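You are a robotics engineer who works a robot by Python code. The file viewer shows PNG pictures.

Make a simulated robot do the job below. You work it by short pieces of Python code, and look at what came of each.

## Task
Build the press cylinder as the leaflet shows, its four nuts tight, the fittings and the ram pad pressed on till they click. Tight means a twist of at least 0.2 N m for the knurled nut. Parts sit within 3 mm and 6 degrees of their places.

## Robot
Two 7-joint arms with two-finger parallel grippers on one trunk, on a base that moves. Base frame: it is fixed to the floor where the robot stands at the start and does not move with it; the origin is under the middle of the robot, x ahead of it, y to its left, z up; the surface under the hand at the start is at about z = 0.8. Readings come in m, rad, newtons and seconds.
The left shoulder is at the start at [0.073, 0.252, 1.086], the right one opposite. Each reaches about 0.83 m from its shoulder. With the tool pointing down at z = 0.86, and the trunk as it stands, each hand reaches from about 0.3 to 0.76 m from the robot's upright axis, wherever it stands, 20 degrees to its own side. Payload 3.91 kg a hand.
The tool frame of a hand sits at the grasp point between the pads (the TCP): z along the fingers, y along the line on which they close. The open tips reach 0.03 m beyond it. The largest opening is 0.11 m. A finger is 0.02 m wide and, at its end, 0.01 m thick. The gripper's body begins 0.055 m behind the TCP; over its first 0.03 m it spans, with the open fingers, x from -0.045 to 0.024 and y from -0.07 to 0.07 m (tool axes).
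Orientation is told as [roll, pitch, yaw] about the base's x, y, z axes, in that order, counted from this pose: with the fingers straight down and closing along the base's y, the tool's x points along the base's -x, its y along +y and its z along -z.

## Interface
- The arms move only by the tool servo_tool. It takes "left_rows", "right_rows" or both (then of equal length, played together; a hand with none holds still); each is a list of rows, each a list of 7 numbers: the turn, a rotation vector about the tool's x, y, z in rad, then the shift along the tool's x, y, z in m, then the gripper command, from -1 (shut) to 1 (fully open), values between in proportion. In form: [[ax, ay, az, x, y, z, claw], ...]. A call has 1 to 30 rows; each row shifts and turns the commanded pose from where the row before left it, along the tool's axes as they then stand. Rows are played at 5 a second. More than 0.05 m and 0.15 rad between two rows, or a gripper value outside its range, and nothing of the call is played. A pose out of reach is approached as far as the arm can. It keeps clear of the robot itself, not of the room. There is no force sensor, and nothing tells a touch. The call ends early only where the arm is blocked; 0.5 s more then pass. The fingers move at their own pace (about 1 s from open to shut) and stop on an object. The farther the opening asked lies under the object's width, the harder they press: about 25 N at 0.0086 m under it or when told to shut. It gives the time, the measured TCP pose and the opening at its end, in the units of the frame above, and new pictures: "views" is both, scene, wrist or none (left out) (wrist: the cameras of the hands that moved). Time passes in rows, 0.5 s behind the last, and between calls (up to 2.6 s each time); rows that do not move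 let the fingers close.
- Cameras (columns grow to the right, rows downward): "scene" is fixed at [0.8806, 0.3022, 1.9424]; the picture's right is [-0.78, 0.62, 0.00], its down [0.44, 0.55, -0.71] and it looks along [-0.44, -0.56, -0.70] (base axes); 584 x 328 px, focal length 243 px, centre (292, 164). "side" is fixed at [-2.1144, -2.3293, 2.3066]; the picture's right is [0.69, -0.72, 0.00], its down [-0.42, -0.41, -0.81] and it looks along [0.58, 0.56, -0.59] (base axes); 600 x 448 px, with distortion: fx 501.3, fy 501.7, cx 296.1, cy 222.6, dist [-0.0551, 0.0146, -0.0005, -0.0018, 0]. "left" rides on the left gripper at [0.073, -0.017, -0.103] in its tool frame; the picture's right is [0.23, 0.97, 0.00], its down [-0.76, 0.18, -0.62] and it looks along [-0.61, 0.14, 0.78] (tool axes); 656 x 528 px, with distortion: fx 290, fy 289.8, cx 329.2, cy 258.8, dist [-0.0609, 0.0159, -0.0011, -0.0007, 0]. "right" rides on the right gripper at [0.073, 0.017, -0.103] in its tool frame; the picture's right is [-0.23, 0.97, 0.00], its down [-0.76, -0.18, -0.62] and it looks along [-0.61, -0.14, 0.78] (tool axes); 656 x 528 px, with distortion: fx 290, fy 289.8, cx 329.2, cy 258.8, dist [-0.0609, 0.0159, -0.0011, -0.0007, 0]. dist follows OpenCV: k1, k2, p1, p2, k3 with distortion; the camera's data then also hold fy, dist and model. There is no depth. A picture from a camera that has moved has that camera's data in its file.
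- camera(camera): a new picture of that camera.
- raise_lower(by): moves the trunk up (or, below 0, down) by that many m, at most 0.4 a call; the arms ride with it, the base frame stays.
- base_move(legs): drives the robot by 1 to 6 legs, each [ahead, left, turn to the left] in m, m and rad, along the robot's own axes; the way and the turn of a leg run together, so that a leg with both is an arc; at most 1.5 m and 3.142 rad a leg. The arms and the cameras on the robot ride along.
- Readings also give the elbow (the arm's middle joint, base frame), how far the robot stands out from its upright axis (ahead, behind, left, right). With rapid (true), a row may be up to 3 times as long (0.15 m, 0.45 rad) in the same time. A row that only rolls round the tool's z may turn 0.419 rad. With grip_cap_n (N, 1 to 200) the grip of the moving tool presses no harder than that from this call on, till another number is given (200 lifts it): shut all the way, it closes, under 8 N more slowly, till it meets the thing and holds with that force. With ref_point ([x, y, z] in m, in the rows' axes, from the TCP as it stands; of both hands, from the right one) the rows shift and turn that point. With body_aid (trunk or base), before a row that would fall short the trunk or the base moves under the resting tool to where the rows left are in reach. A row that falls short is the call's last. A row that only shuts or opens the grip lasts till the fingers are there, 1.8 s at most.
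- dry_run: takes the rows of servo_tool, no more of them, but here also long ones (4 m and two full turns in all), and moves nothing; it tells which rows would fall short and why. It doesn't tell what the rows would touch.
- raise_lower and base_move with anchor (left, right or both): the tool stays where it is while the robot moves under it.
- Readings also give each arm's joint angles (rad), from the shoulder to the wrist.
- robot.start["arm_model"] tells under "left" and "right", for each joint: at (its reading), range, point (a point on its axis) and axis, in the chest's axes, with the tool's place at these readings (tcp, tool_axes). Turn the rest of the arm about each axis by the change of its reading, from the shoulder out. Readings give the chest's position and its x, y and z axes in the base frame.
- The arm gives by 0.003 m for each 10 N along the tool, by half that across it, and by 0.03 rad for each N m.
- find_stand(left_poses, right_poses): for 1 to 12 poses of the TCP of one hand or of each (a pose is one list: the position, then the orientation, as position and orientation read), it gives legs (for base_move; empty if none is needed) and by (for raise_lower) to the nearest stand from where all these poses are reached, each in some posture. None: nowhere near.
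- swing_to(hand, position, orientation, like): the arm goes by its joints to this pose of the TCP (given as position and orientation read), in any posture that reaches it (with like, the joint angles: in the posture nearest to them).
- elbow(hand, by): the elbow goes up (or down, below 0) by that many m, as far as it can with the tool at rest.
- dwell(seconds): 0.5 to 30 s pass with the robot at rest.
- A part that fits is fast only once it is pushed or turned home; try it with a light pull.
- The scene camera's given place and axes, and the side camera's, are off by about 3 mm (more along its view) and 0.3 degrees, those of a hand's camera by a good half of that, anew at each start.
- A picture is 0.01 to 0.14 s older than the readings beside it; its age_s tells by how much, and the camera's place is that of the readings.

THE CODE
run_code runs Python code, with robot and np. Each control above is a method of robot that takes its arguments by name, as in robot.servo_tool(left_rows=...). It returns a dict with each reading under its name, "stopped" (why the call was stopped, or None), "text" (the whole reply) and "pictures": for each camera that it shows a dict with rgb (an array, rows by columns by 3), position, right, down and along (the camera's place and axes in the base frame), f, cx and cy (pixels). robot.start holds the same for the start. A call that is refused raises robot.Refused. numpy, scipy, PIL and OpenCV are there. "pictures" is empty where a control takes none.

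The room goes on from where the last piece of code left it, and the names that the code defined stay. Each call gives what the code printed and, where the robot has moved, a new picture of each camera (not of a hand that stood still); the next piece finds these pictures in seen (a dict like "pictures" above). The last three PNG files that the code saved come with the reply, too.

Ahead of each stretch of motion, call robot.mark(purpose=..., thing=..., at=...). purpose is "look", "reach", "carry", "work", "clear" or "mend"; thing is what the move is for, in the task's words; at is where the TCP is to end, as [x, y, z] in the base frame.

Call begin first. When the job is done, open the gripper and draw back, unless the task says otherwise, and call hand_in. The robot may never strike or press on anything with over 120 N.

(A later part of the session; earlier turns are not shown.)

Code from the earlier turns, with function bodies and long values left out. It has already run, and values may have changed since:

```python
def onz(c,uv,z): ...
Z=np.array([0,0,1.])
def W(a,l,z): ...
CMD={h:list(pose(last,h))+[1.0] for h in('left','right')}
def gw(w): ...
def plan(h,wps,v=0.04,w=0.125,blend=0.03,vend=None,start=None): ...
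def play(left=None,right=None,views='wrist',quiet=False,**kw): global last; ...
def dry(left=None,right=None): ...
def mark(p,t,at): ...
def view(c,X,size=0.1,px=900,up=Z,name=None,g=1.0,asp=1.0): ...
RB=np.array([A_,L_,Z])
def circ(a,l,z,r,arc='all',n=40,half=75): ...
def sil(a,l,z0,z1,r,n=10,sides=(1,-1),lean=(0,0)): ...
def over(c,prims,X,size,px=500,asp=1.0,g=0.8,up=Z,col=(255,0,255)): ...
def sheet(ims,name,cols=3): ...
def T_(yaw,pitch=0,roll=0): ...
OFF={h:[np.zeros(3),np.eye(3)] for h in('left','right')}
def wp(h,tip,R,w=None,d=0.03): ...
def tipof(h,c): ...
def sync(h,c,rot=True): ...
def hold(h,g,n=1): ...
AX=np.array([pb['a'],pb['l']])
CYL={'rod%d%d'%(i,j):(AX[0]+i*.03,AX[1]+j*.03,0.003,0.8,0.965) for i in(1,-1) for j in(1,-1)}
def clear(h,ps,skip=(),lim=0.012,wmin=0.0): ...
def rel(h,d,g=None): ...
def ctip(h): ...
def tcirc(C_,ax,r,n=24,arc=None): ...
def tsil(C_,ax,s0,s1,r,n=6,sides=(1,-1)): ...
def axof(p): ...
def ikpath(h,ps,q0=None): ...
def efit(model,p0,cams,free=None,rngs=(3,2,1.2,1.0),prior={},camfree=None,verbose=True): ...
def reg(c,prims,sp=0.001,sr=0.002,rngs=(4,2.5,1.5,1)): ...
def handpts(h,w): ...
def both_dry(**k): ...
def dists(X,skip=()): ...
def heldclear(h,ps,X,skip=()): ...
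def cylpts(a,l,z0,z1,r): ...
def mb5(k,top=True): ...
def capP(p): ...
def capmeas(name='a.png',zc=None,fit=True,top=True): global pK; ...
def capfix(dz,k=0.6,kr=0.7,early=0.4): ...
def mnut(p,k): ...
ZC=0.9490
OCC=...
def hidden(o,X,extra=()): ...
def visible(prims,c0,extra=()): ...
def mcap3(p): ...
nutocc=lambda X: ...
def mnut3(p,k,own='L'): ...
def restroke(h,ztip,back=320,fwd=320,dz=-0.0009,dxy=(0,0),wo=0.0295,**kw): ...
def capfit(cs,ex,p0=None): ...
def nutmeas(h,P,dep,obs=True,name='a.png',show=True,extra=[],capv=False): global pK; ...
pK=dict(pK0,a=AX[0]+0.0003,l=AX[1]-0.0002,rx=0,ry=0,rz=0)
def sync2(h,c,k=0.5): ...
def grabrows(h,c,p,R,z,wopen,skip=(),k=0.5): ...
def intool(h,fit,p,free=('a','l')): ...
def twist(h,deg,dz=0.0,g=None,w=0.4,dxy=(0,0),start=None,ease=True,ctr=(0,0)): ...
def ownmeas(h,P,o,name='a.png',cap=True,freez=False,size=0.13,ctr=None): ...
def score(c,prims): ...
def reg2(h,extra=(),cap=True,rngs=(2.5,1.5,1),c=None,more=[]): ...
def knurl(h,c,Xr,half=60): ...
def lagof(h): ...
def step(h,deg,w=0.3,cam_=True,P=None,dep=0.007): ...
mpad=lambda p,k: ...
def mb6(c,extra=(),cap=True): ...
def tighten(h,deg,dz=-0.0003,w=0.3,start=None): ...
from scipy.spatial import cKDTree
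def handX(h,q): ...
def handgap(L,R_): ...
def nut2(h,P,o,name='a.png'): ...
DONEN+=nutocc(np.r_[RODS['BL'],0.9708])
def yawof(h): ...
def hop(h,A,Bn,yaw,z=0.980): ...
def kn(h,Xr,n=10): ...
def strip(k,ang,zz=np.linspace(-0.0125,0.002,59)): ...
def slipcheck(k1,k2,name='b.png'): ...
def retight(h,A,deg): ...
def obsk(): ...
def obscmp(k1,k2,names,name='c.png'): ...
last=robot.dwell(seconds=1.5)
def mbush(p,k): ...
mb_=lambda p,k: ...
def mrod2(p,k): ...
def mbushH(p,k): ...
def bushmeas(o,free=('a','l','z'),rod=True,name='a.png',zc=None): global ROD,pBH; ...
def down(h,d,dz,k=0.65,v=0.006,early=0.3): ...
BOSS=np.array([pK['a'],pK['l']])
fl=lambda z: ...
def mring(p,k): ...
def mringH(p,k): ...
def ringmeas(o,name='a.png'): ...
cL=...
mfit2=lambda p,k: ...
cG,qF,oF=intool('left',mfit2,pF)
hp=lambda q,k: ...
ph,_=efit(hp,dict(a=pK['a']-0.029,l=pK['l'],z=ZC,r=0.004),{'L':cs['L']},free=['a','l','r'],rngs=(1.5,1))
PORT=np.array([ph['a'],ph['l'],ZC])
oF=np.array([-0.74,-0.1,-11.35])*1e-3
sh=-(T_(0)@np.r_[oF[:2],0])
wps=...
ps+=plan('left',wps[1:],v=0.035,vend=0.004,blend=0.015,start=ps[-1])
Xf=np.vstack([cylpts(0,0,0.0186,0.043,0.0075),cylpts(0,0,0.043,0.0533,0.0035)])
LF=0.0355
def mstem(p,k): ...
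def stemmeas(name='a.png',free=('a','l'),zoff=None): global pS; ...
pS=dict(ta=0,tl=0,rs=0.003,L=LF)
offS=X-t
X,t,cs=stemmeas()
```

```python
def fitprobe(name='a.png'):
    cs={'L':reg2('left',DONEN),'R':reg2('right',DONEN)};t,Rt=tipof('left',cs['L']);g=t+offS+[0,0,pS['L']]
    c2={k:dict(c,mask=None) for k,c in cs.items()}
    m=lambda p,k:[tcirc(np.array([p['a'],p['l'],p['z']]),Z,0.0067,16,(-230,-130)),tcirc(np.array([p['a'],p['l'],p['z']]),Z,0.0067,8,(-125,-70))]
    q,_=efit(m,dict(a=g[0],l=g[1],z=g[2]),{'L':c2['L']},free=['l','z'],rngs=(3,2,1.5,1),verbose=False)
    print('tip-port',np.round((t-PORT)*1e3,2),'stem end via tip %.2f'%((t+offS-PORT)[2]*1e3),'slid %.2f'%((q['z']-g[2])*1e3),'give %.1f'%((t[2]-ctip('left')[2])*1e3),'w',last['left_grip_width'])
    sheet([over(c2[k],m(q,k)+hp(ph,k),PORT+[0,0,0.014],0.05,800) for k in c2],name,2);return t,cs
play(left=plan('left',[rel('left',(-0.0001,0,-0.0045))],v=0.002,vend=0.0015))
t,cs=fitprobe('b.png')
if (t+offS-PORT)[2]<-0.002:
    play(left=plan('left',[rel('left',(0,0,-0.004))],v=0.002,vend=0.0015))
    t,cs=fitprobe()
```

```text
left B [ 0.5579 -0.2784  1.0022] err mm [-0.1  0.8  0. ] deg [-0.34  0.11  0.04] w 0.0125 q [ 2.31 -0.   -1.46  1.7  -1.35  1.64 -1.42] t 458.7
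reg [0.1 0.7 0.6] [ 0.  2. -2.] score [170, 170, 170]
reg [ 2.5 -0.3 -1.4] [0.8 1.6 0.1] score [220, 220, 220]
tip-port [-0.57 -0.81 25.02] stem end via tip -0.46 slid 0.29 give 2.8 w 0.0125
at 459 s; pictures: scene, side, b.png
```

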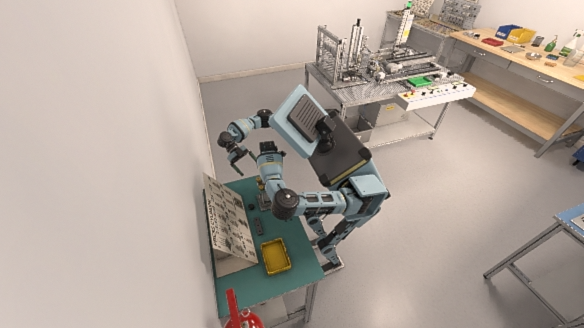

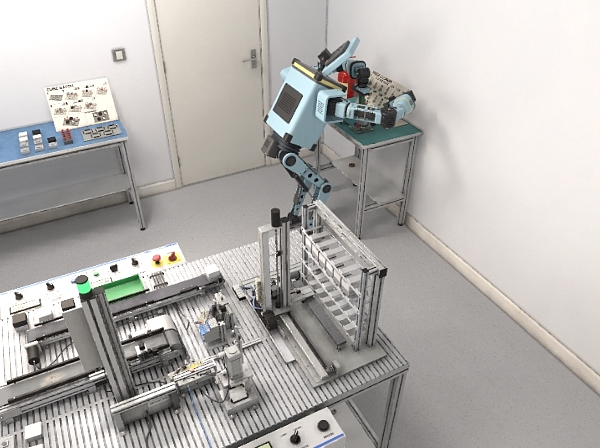

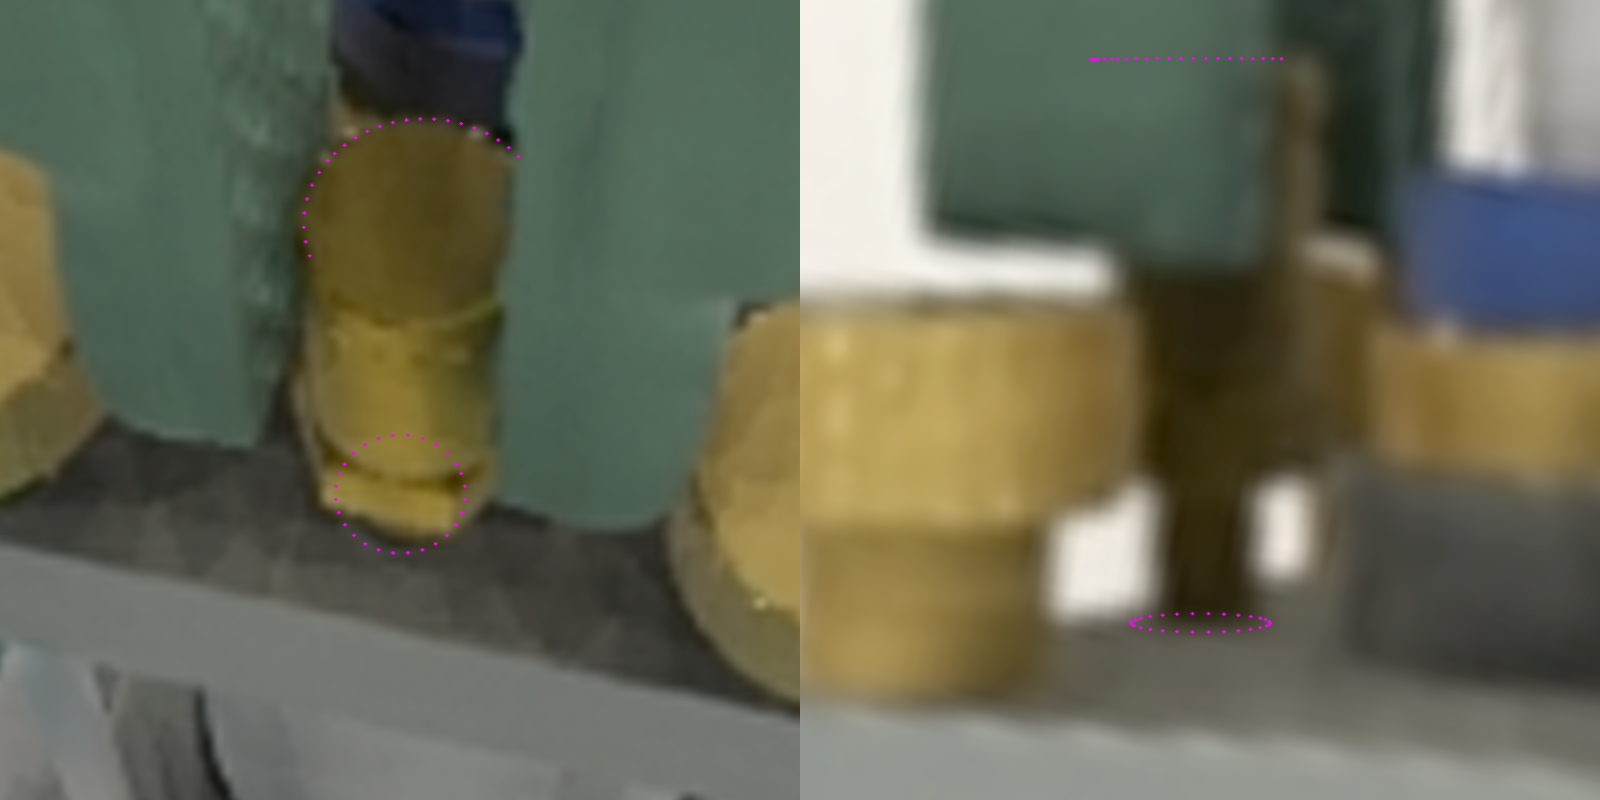

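```python
mark('mend','yellow fitting',W(PORT[0],PORT[1],0.971+0.03))
play(left=[[CMD['left'][0]+RB.T@np.array(d)*1e-3,CMD['left'][1],-1.0] for d in((-0.1,0.2,1.6),(-0.45,0.75,1.6),(-0.5,0.85,0.6))])
t,cs=fitprobe()
```

```text
left B [ 0.5583 -0.2782  1.0014] err mm [ 0.7  0.2 -1.4] deg [-0.29  0.11 -0.08] w 0.0125 q [ 2.31  0.   -1.46  1.7  -1.35  1.64 -1.41] t 459.6
reg [-0.8  0.9  0.8] [ 1.4  2.  -1.1] score [164, 165, 164]
reg [ 2.1 -0.3 -1.1] [ 0.1  0.2 -0.8] score [209, 209, 209]
tip-port [-0.91 -0.16 23.72] stem end via tip -1.77 slid 0.32 give 0.9 w 0.0125
at 460 s; pictures: scene, side, a.png
```

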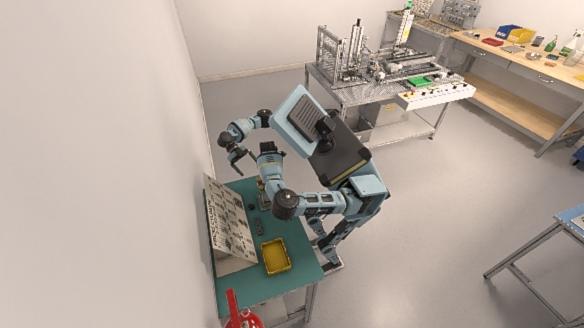

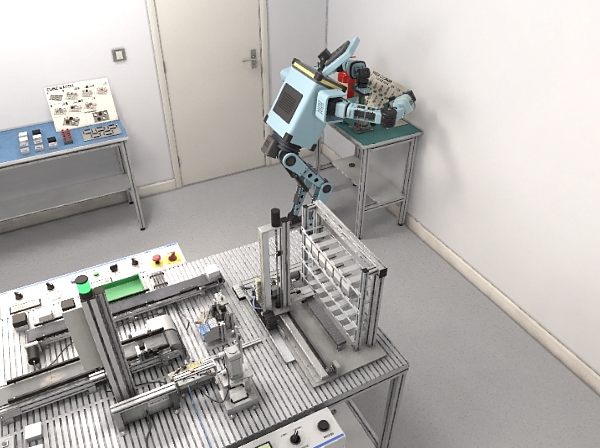

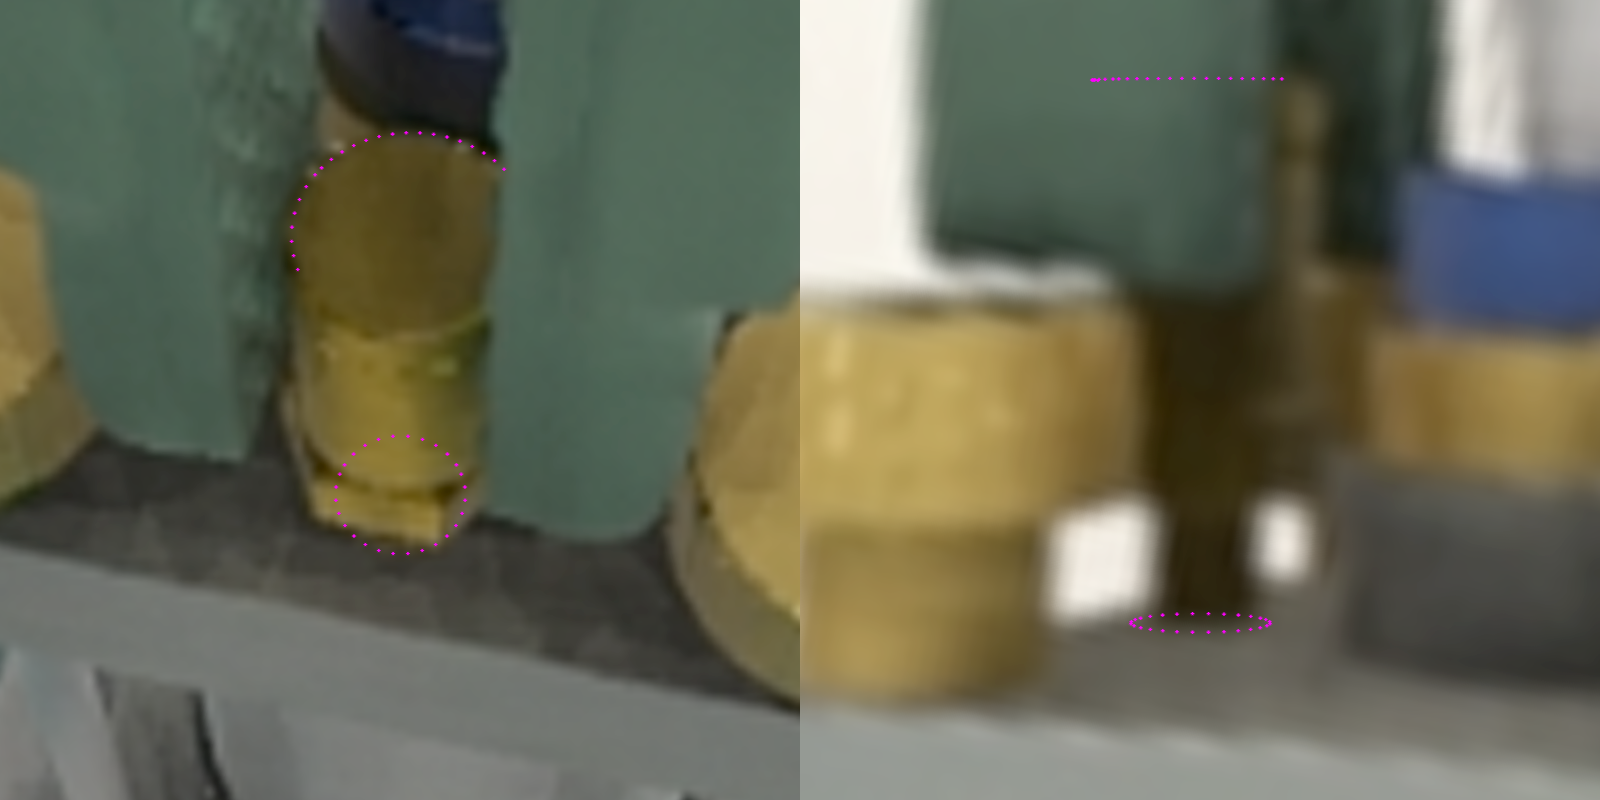

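```python
mark('carry','yellow fitting',W(PORT[0],PORT[1],0.966+0.03))
play(left=plan('left',[rel('left',(-0.0001,0.0002,-0.005))],v=0.002,vend=0.0015))
t,cs=fitprobe()
```

```text
left B [ 0.5577 -0.2774  0.9968] err mm [ 0.3  0.7 -1. ] deg [-0.4   0.11 -0.08] w 0.0125 q [ 2.3   0.   -1.47  1.71 -1.36  1.64 -1.41] t 460.9
reg [-1.3  2.   1.7] [-0.9  1.4 -1. ] score [165, 165, 162]
reg [ 2.2 -0.4 -1.1] [ 0.4  0.5 -0.1] score [203, 203, 203]
tip-port [-0.9   0.25 18.67] stem end via tip -6.82 slid 0.05 give 0.9 w 0.0125
at 461 s; pictures: scene, left, side, a.png
```

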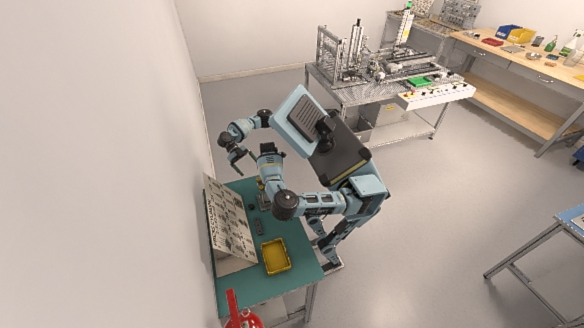

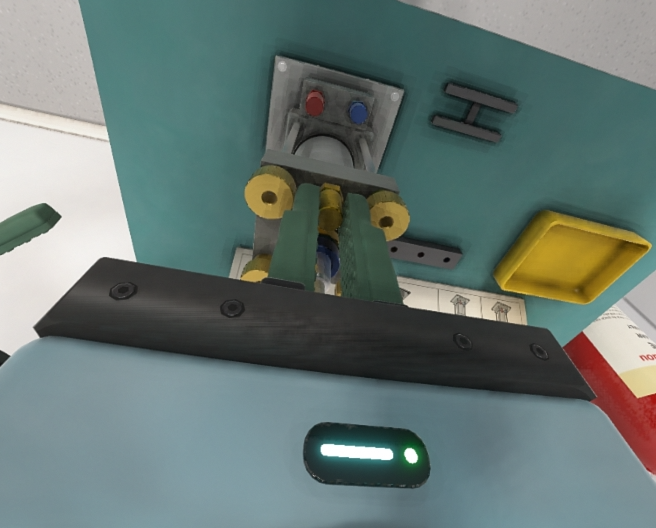

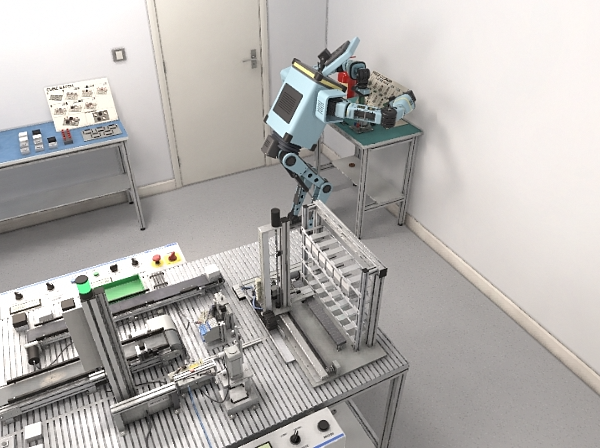

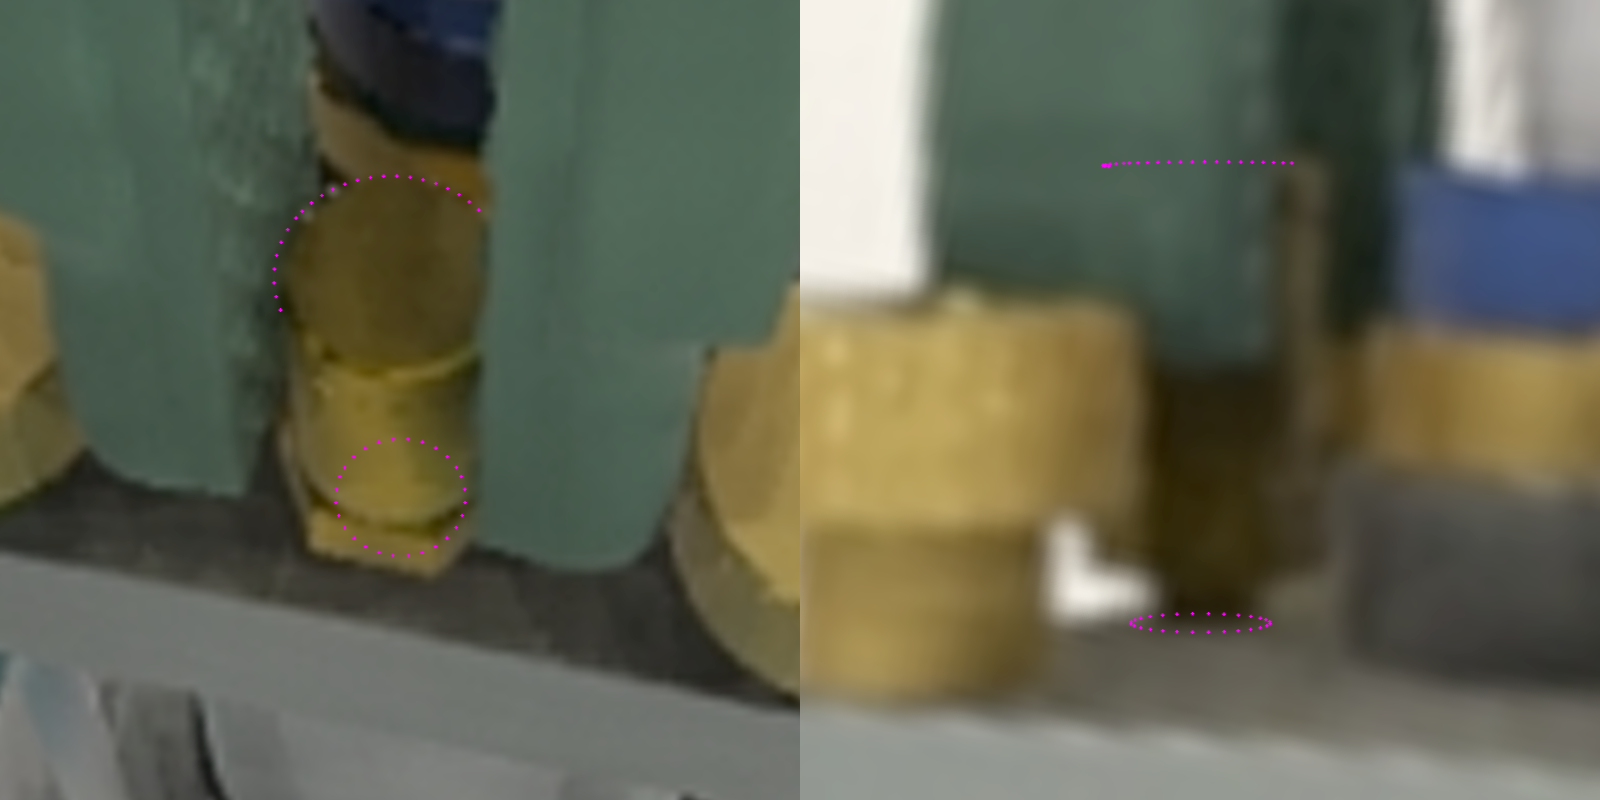

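```python
mark('work','yellow fitting',W(PORT[0],PORT[1],0.9645+0.03))
play(left=plan('left',[rel('left',(0,0,-0.0075))],v=0.0025,vend=0.002))
t,cs=fitprobe('b.png')
gv=t[2]-ctip('left')[2]
if np.hypot(*(t[:2]-PORT[:2]-[-0.001,0.0001]))<0.0012:
    play(left=plan('left',[rel('left',(0,0,-0.0045))],v=0.0025,vend=0.002))
    t,cs=fitprobe()
```

```text
left B [ 0.558  -0.2784  0.9951] err mm [ 0.6 -0.2  4.8] deg [-0.46 -0.06  0.09] w 0.0125 q [ 2.3   0.   -1.47  1.72 -1.36  1.63 -1.4 ] t 461.9
reg [-0.2  1.1  0.6] [-0.9  2.6 -0.9] score [165, 165, 165]
reg [ 2.2 -0.2 -1.1] [-0.2  0.4 -0.3] score [204, 204, 204]
tip-port [-1.15  0.   15.88] stem end via tip -9.61 slid 0.02 give 5.6 w 0.0125
left B [ 0.558  -0.2784  0.9951] err mm [ 0.6 -0.2  9.3] deg [-0.57 -0.06  0.09] w 0.0126 q [ 2.3   0.   -1.47  1.71 -1.37  1.63 -1.41] t 462.6
reg [-0.2  1.1  0.6] [-1.   2.4 -0.8] score [164, 165, 142]
reg [ 1.7 -1.  -1.1] [ 0.4 -0.4 -2.2] score [207, 207, 207]
tip-port [-1.1  -0.04 15.85] stem end via tip -9.64 slid 0.02 give 10.1 w 0.0126
at 463 s; pictures: scene, side, b.png, a.png
```

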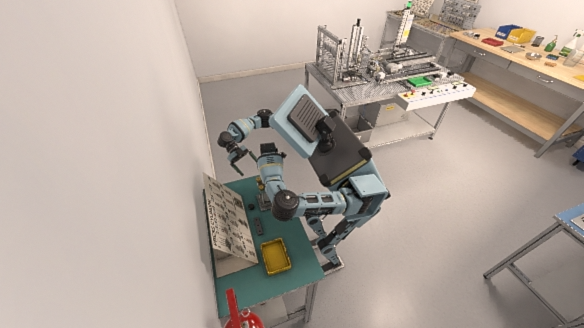

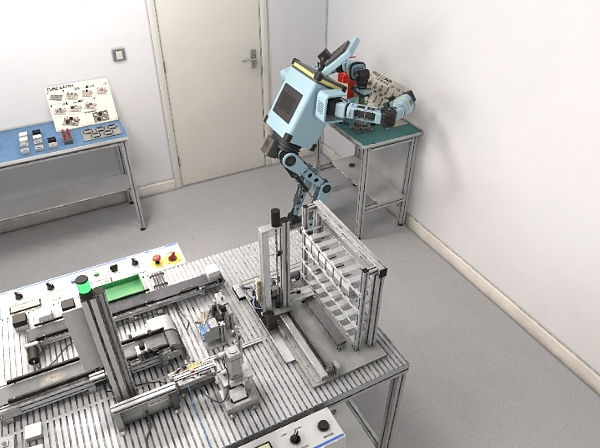

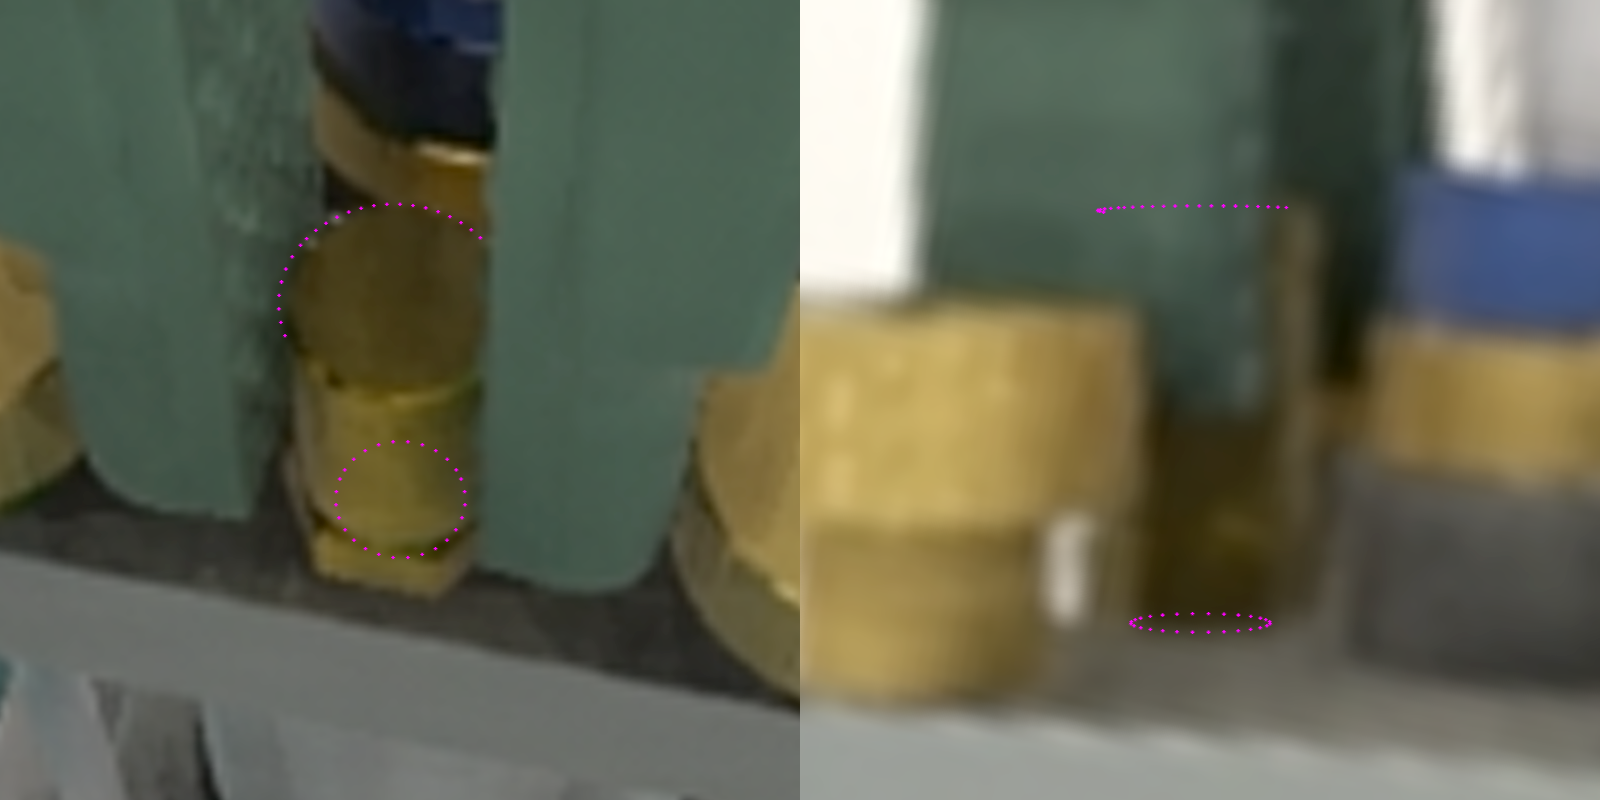

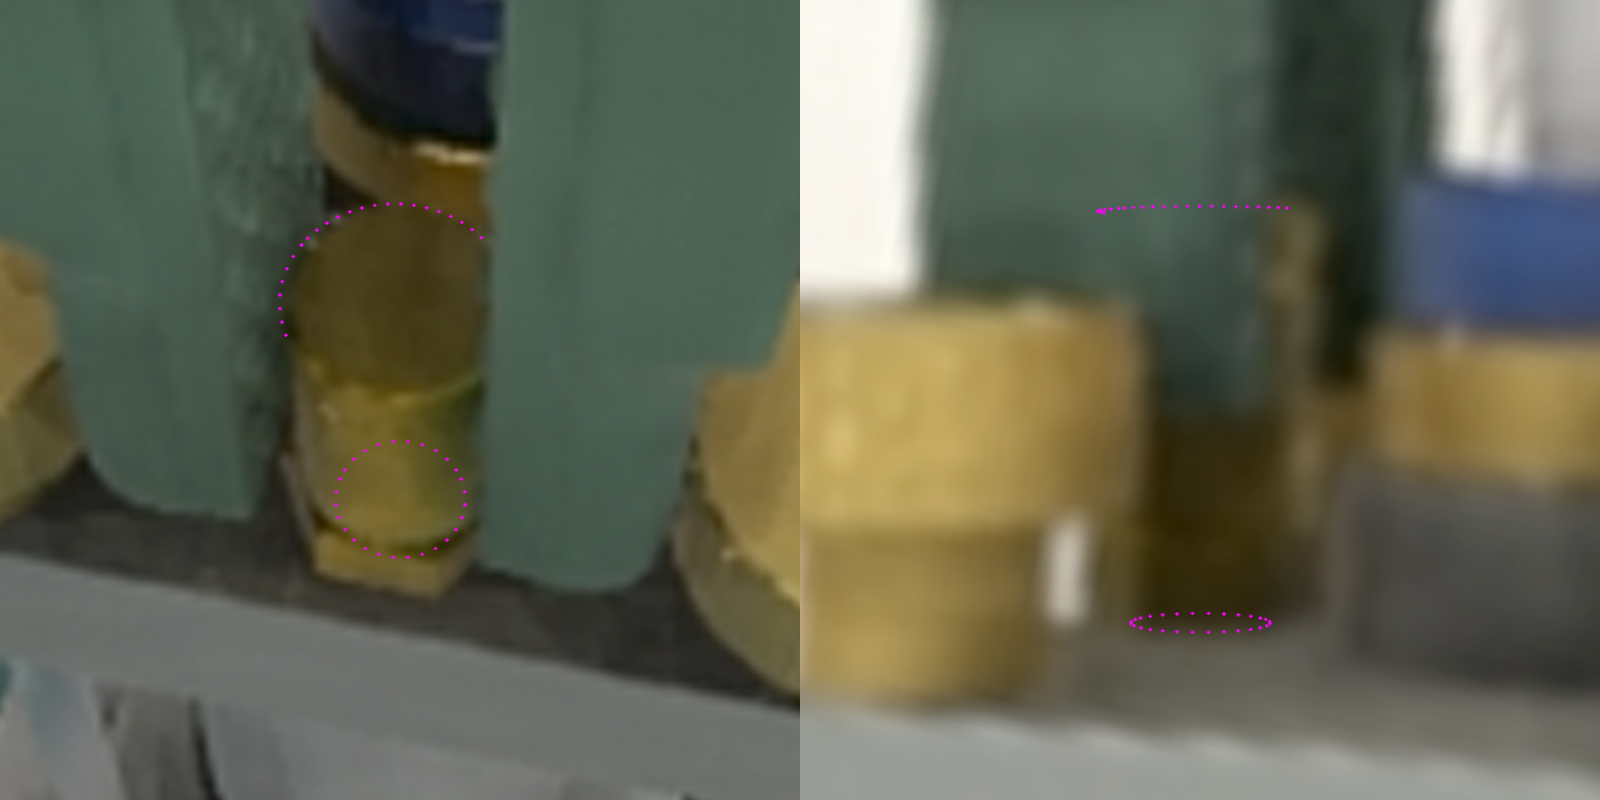

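```python
ztop0=t[2]+offS[2]+pS['L']
play(left=plan('left',[rel('left',(0,0,0.0098))],v=0.005,vend=0.003),views='none')
play(left=hold('left',-1.0,2)+plan('left',[rel('left',(0,0,0.0075))],v=0.0025,vend=0.002),grip_cap_n=2)
cs={'L':reg2('left',DONEN),'R':reg2('right',DONEN)};t,Rt=tipof('left',cs['L']);c2={k:dict(c,mask=None) for k,c in cs.items()}
mtop=lambda p,k:[tcirc(np.array([p['a'],p['l'],p['z']]),Z,0.0067,16,(-230,-130)),tcirc(np.array([p['a'],p['l'],p['z']]),Z,0.0067,8,(-125,-70))]
q,_=efit(mtop,dict(a=PORT[0]+0.00015,l=PORT[1],z=ztop0),{'L':c2['L']},free=['l','z'],rngs=(3,2,1.5,1),verbose=False)
print('top was %.2f now %.2f'%(ztop0*1e3,q['z']*1e3),'tip',np.round((t-PORT)*1e3,2),'w',last['left_grip_width'])
sheet([over(c2[k],mtop(q,k)+hp(ph,k),PORT+[0,0,0.014],0.05,800) for k in c2],'a.png',2)
```

```text
left B [ 0.5581 -0.2784  0.9951] err mm [ 0.6 -0.3 -0.5] deg [-0.4   0.06  0.09] w 0.0125 q [ 2.3   0.   -1.47  1.71 -1.36  1.63 -1.4 ] t 463.6
left B [ 0.5589 -0.2787  1.0031] err mm [ 1.4 -0.5  0. ] deg [-0.29 -0.11 -0.02] w 0.0137 q [ 2.31  0.   -1.46  1.7  -1.35  1.64 -1.41] t 465.2
reg [-0.4  1.4  0.4] [ 0.1  1.4 -2.4] score [163, 163, 163]
reg [ 1.5 -1.8 -2. ] [ 0.3 -1.5  0.5] score [203, 203, 204]
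top was 974.81 now 974.52 tip [-0.98  0.02 24.04] w 0.0137
at 465 s; pictures: scene, left, side, a.png
```

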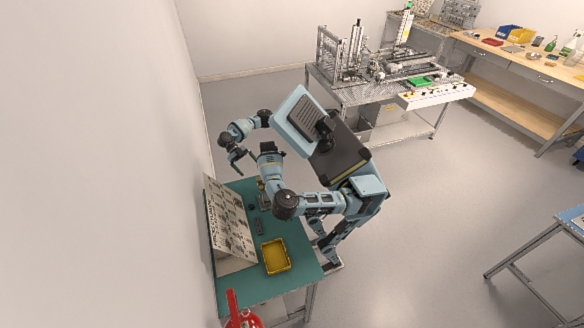

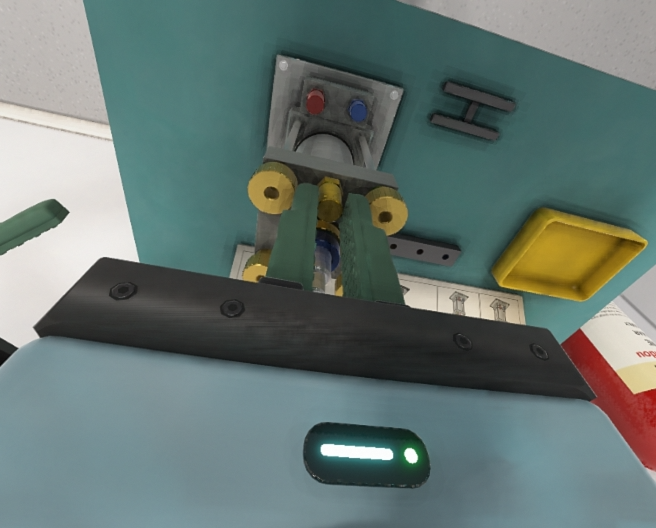

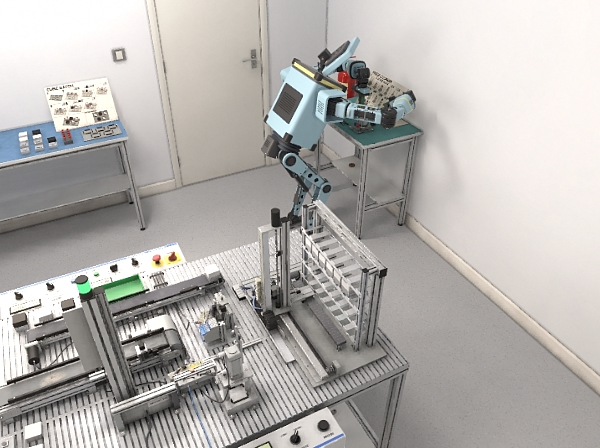

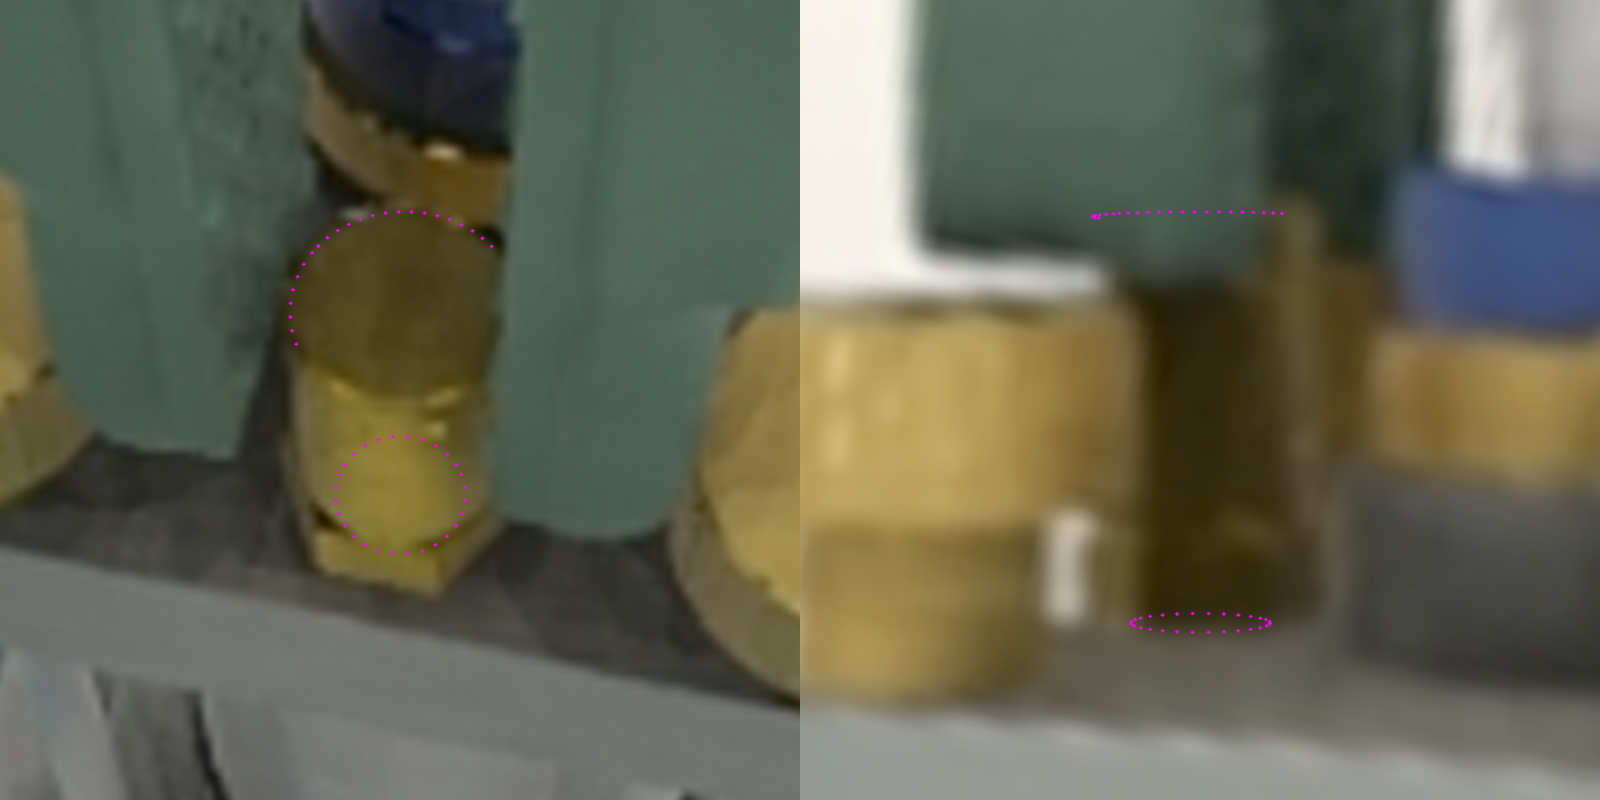

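```python
CYL['fYin']=(PORT[0],PORT[1],0.007,0.949,0.975);OCC.append((PORT[0],PORT[1],0.0062,0.949,0.974))
def mpad2(p,k):
    a,l,z=p['a'],p['l'],p['z']
    return [circ(a,l,z,p['r'],n=40),circ(a,l,z-p['t'],p['r'],'near',half=50)]
cpad=reg(cG,mb5('L',False)[8:],rngs=(4,2.5,1.5,1))
sheet([over(c_,[],(0.6813,-0.2623,0.812),0.07,700) for c_ in(cG,cL,cs['R'])],'a.png',3)
ap,lp=CYL['pad'][:2];XR=cKDTree(handX('right',CMD['right']))
for y in list(range(-80,-35,5))+list(range(130,250,10)):
    best={};gap=9
    for z in np.arange(0.811,0.99,0.008):
        R=T_(y);p=np.array([ap,lp,z+0.03])
        for k,Xh in handpts('left',0.047).items():
            Xw=p+Xh@R.T;gap=min(gap,XR.query(Xw[::5])[0].min())
            for n,d in dists(Xw,('pad','table')).items(): best[k+'-'+n]=min(best.get(k+'-'+n,9),d)
    print(y,{k:round(float(v)*1e3,1) for k,v in best.items() if v<0.016 and 'table' not in k},'other hand %.0f'%(gap*1e3))
```

```text
reg [-0.8 -0.3 -0.8] [ 0.   0.6 -0.1] n 18 px 0.15
-80 {'fing-base': 10.0, 'fing-capIn': -0.0, 'fing-nBL': 13.8, 'fing-leaflet': 11.1, 'body-rod11': 1.0, 'body-rod1-1': 14.1, 'body-tubeIn': 10.5, 'body-capIn': -10.3, 'body-nBR': 4.6, 'body-nBL': -8.5, 'wrist-capIn': 4.5} other hand 27
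-75 {'fing-base': 9.7, 'fing-capIn': -0.5, 'fing-nBL': 15.4, 'fing-leaflet': 10.9, 'body-rod11': 3.8, 'body-rod1-1': 14.1, 'body-tubeIn': 10.0, 'body-capIn': -10.3, 'body-nBR': 4.6, 'body-nBL': -5.7, 'wrist-capIn': 4.5} other hand 27
-70 {'fing-base': 9.4, 'fing-capIn': -1.2, 'fing-leaflet': 10.9, 'body-rod11': 8.6, 'body-rod1-1': 15.9, 'body-tubeIn': 8.8, 'body-capIn': -10.2, 'body-nBR': 6.4, 'body-nBL': -0.9, 'cam-capIn': 14.1, 'wrist-capIn': 4.6} other hand 29
-65 {'fing-base': 9.3, 'fing-capIn': -1.3, 'fing-leaflet': 11.2, 'body-rod11': 13.2, 'body-tubeIn': 7.0, 'body-capIn': -10.3, 'body-nBR': 7.9, 'body-nBL': 3.7, 'cam-capIn': 8.0, 'cam-nBL': 11.8, 'wrist-capIn': 4.5} other hand 31
-60 {'fing-base': 9.5, 'fing-capIn': -0.9, 'fing-leaflet': 11.7, 'body-tubeIn': 5.7, 'body-capIn': -10.3, 'body-nBR': 8.9, 'body-nBL': 7.9, 'cam-rod11': 15.7, 'cam-capIn': 1.8, 'cam-nBL': 6.2, 'wrist-capIn': 4.6} other hand 35
-55 {'fing-base': 10.0, 'fing-capIn': -0.0, 'fing-leaflet': 12.4, 'body-tubeIn': 5.7, 'body-capIn': -10.3, 'body-nBR': 9.3, 'body-nBL': 11.9, 'cam-rod11': 10.2, 'cam-capIn': -4.3, 'cam-nBL': 0.7, 'wrist-capIn': 4.5} other hand 36
-50 {'fing-base': 10.9, 'fing-capIn': 1.3, 'fing-leaflet': 13.4, 'body-tubeIn': 7.0, 'body-capIn': -10.3, 'body-nBR': 9.0, 'body-nBL': 15.5, 'cam-rod11': 5.3, 'cam-capIn': -10.3, 'cam-nBL': -4.2, 'wrist-capIn': 4.6} other hand 32
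-45 {'fing-base': 12.2, 'fing-capIn': 3.2, 'fing-leaflet': 14.5, 'body-tubeIn': 9.4, 'body-capIn': -10.3, 'body-nBR': 8.2, 'cam-rod11': 2.6, 'cam-tubeIn': 12.4, 'cam-capIn': -10.4, 'cam-nBL': -6.9, 'wrist-capIn': 4.5} other hand 30
-40 {'fing-base': 13.9, 'fing-capIn': 5.3, 'fing-leaflet': 15.9, 'body-tubeIn': 12.7, 'body-capIn': -10.3, 'body-nBR': 6.8, 'cam-rod11': -0.2, 'cam-tubeIn': 7.3, 'cam-capIn': -10.4, 'cam-nBL': -9.7, 'wrist-capIn': 4.6} other hand 28
130 {'fing-base': 10.9, 'fing-capIn': 1.3, 'fing-leaflet': 13.4, 'body-tubeIn': 7.0, 'body-capIn': -10.3, 'body-nBR': 9.0, 'body-nBL': 11.5, 'wrist-capIn': 4.5} other hand 30
140 {'fing-base': 13.9, 'fing-capIn': 5.3, 'fing-leaflet': 15.9, 'body-rod11': 15.6, 'body-tubeIn': 12.7, 'body-capIn': -10.3, 'body-nBR': 6.8, 'body-nBL': 6.1, 'cam-leaflet': 15.2, 'wrist-capIn': 4.5} other hand 27
150 {'fing-capIn': 10.6, 'body-rod11': 14.4, 'body-rod1-1': 13.9, 'body-capIn': -6.7, 'body-nBR': 4.4, 'body-nBL': 4.9, 'cam-leaflet': 11.2, 'wrist-capIn': 4.5} other hand 27
160 {'body-capIn': -7.9, 'body-nBR': 9.0, 'body-nBL': 7.0, 'cam-leaflet': 9.8, 'wrist-capIn': 4.5} other hand 24
170 {'body-capIn': -9.3, 'body-nBL': 7.3, 'cam-leaflet': 11.3, 'wrist-capIn': 4.6} other hand 25
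180 {'body-rod11': 15.3, 'body-capIn': -7.8, 'body-nBL': 5.8, 'cam-leaflet': 15.6, 'wrist-capIn': 4.6} other hand 28
190 {'body-rod11': 14.5, 'body-capIn': -6.5, 'body-nBL': 5.0, 'wrist-capIn': 4.6} other hand 27
200 {'body-capIn': -8.2, 'body-nBL': 9.2, 'wrist-capIn': 4.6} other hand 26
210 {'body-capIn': -9.3, 'body-nBL': 10.9, 'wrist-capIn': 4.5} other hand 23
220 {'fing-capIn': 15.9, 'fing-leaflet': 15.9, 'body-rod11': 12.0, 'body-capIn': -7.5, 'body-nBL': 2.5, 'wrist-capIn': 4.5} other hand 26
230 {'fing-capIn': 9.8, 'fing-nBL': 14.9, 'fing-leaflet': 13.4, 'body-rod11': 2.7, 'body-capIn': -8.1, 'body-nBL': -6.8, 'wrist-capIn': 4.5} other hand 28
240 {'fing-base': 13.3, 'fing-capIn': 4.7, 'fing-nBL': 12.7, 'fing-leaflet': 11.7, 'body-rod11': 3.2, 'body-tubeIn': 11.7, 'body-capIn': -10.3, 'body-nBL': -6.3, 'wrist-capIn': 4.5} other hand 27
at 465 s; pictures: none, as the robot has not moved
```

```python
_dists=dists
def boxd(X,c,hs):
    q=np.abs(X-c)-hs;return np.min(np.linalg.norm(np.maximum(q,0),axis=1)+np.minimum(q.max(1),0))
def dists(X,skip=()):
    D=_dists(X,tuple(skip)+('capIn',))
    if 'capIn' not in skip: D['capIn']=boxd(X,np.r_[BOSS,0.939],np.array([0.039,0.039,0.010]))
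    return D
for y,pt,ro in [(y,0,0) for y in(-70,-65,-60,-55,150,160,170,180,190,200,210)]:
    best={};gap=9
    for z in np.arange(0.811,0.99,0.008):
        R=T_(y,pt,ro);p=np.array([ap,lp,z])-R[:,2]*0.03
        for k,Xh in handpts('left',0.047).items():
            Xw=p+Xh@R.T;gap=min(gap,XR.query(Xw[::5])[0].min())
            for n,d in dists(Xw,('pad','table')).items(): best[k+'-'+n]=min(best.get(k+'-'+n,9),d)
    print(y,{k:round(float(v)*1e3,1) for k,v in best.items() if v<0.016 and 'table' not in k},'other hand %.0f'%(gap*1e3))
X0=[]
for c_ in(cG,cL):
    q,_=efit(mpad2,dict(a=ap,l=lp,z=0.82,r=0.0185,t=0.012),{'L':c_},free=['a','l','r','t'],rngs=(3,2,1.5,1));X0.append(over(c_,mpad2(q,'L'),(ap,lp,0.812),0.07,700))
sheet(X0,'b.png',2)
```

```text
-70 {'fing-base': 9.4, 'fing-leaflet': 10.9, 'fing-capIn': 14.3, 'body-rod11': 8.6, 'body-rod1-1': 15.9, 'body-tubeIn': 8.8, 'body-nBR': 6.4, 'body-nBL': -0.9, 'body-capIn': -6.9} other hand 29
-65 {'fing-base': 9.3, 'fing-leaflet': 11.2, 'fing-capIn': 14.8, 'body-rod11': 13.2, 'body-tubeIn': 7.0, 'body-nBR': 7.9, 'body-nBL': 3.7, 'body-capIn': -7.0, 'cam-nBL': 11.8, 'cam-capIn': 15.2} other hand 31
-60 {'fing-base': 9.5, 'fing-leaflet': 11.7, 'fing-capIn': 15.6, 'body-tubeIn': 5.7, 'body-nBR': 8.9, 'body-nBL': 7.9, 'body-capIn': -6.6, 'cam-rod11': 15.7, 'cam-nBL': 6.2, 'cam-capIn': 9.9} other hand 35
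-55 {'fing-base': 10.0, 'fing-leaflet': 12.4, 'body-tubeIn': 5.7, 'body-nBR': 9.3, 'body-nBL': 11.9, 'body-capIn': -5.7, 'cam-rod11': 10.2, 'cam-nBL': 0.7, 'cam-capIn': 4.3} other hand 36
150 {'body-rod11': 14.4, 'body-rod1-1': 13.9, 'body-nBR': 4.4, 'body-nBL': 4.9, 'body-capIn': 5.2, 'cam-leaflet': 11.2} other hand 27
160 {'body-nBR': 9.0, 'body-nBL': 7.0, 'body-capIn': 6.2, 'cam-leaflet': 9.8} other hand 24
170 {'body-nBL': 7.3, 'body-capIn': 6.8, 'cam-leaflet': 11.3} other hand 25
180 {'body-rod11': 15.3, 'body-nBL': 5.8, 'body-capIn': 8.9, 'cam-leaflet': 15.6} other hand 28
190 {'body-rod11': 14.5, 'body-nBL': 5.0, 'body-capIn': 6.8} other hand 27
200 {'body-nBL': 9.2, 'body-capIn': 6.2} other hand 26
210 {'body-nBL': 10.9, 'body-capIn': 7.0} other hand 23
a=682.13(0.11) l=-261.62(0.11) r=17.88(0.10) t=15.13(0.31) | med px 0.13
a=682.89(0.09) l=-260.98(0.10) r=18.00(0.07) t=11.37(0.32) | med px 0.14
at 465 s; pictures: b.png
```

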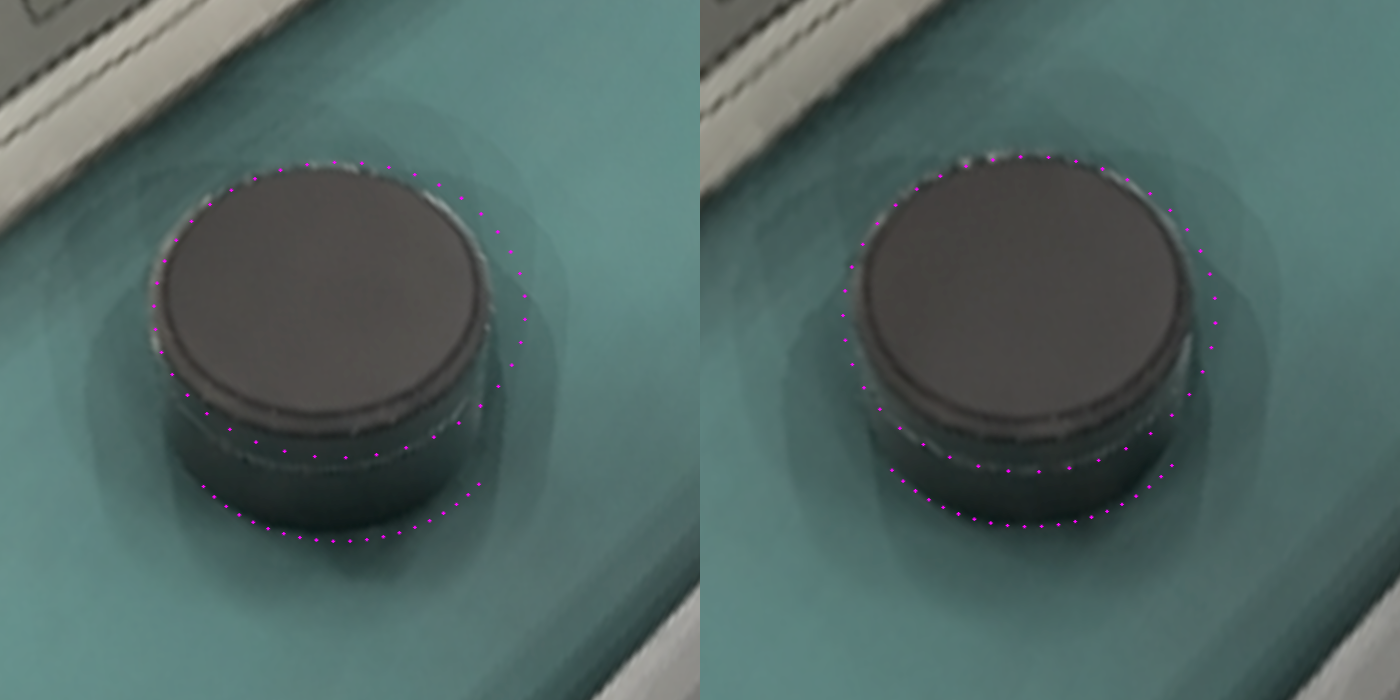

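```python
def mpad3(p,k):
    a,l,z=p['a'],p['l'],p['z']
    return [circ(a,l,z,p['r'],'far',half=85),circ(a,l,z,p['r']-0.0002,'near',half=60),circ(a,l,0.7995,p['rb'],'near',half=50),circ(a,l,z-p['t'],p['r'],'near',half=50),sil(a,l,0.803,0.810,p['rb'],n=5)]
X0=[];ini=None
for c_,uv in((cG,(322,293)),(cL,(325,290))):
    vv=view(c_,(ap,lp,0.812),0.07,700);Xc=onz(vv,uv,0.8225)
    q,_=efit(mpad3,dict(a=Xc[0],l=Xc[1],z=0.8225,r=0.016,rb=0.016,t=0.006),{'L':c_},rngs=(3,2,1.5,1),prior=dict(rb=0.0005));X0.append(over(c_,mpad3(q,'L'),(ap,lp,0.812),0.07,700));pPd=q
sheet(X0,'b.png',2)
YP=178;apd,lpd=0.6815,-0.2622
o=[CMD['left'][0]+[0,0,0.002],CMD['left'][1],gw(0.022)]
upL=[o]+plan('left',[wp('left',(PORT[0]-0.003,PORT[1],1.022),T_(0),0.03)],v=0.03,vend=0.03,start=o)
psL=plan('left',[wp('left',(0.60,-0.255,1.028),T_(55),0.04),wp('left',(0.665,-0.245,1.0),T_(125),0.044),wp('left',(apd+0.003,lpd+0.002,0.925),T_(YP),0.044),wp('left',(apd+0.002,lpd,0.843),T_(YP))],v=0.03,w=0.145,blend=0.015,start=upL[-1])
print(len(psL),ikpath('left',upL+psL));clear('left',upL+psL,skip=('fYin',),wmin=0.02);handgap(psL,[CMD['right']])
dn=plan('left',[wp('left',(apd,lpd,0.811),T_(YP))],start=psL[-1]);rr=dry(left=upL+psL+dn)
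```

```text
a=683.04(0.19) l=-259.91(0.18) z=821.90(0.33) r=15.98(0.06) rb=16.42(0.11) t=6.72(0.19) | med px 0.09
a=684.69(0.15) l=-261.91(0.14) z=819.68(0.31) r=16.27(0.05) rb=15.73(0.14) t=7.34(0.22) | med px 0.08
27 (array([ 2.3 , -0.05, -1.92,  1.34, -1.28,  1.27,  1.28]), np.float64(0.0003))
near: {'fing-rod-11': 9.7, 'fing-rod-1-1': 11.4, 'fing-nFL': 1.2, 'fing-nFR': 1.2, 'fing-bushIn': 8.6, 'fing-ringIn': 9.7, 'body-nBL': 8.4, 'body-capIn': 10.6}
hands apart min 28 mm at row 24
dry 34 every row is in reach
at 465 s; pictures: scene, side, b.png
```

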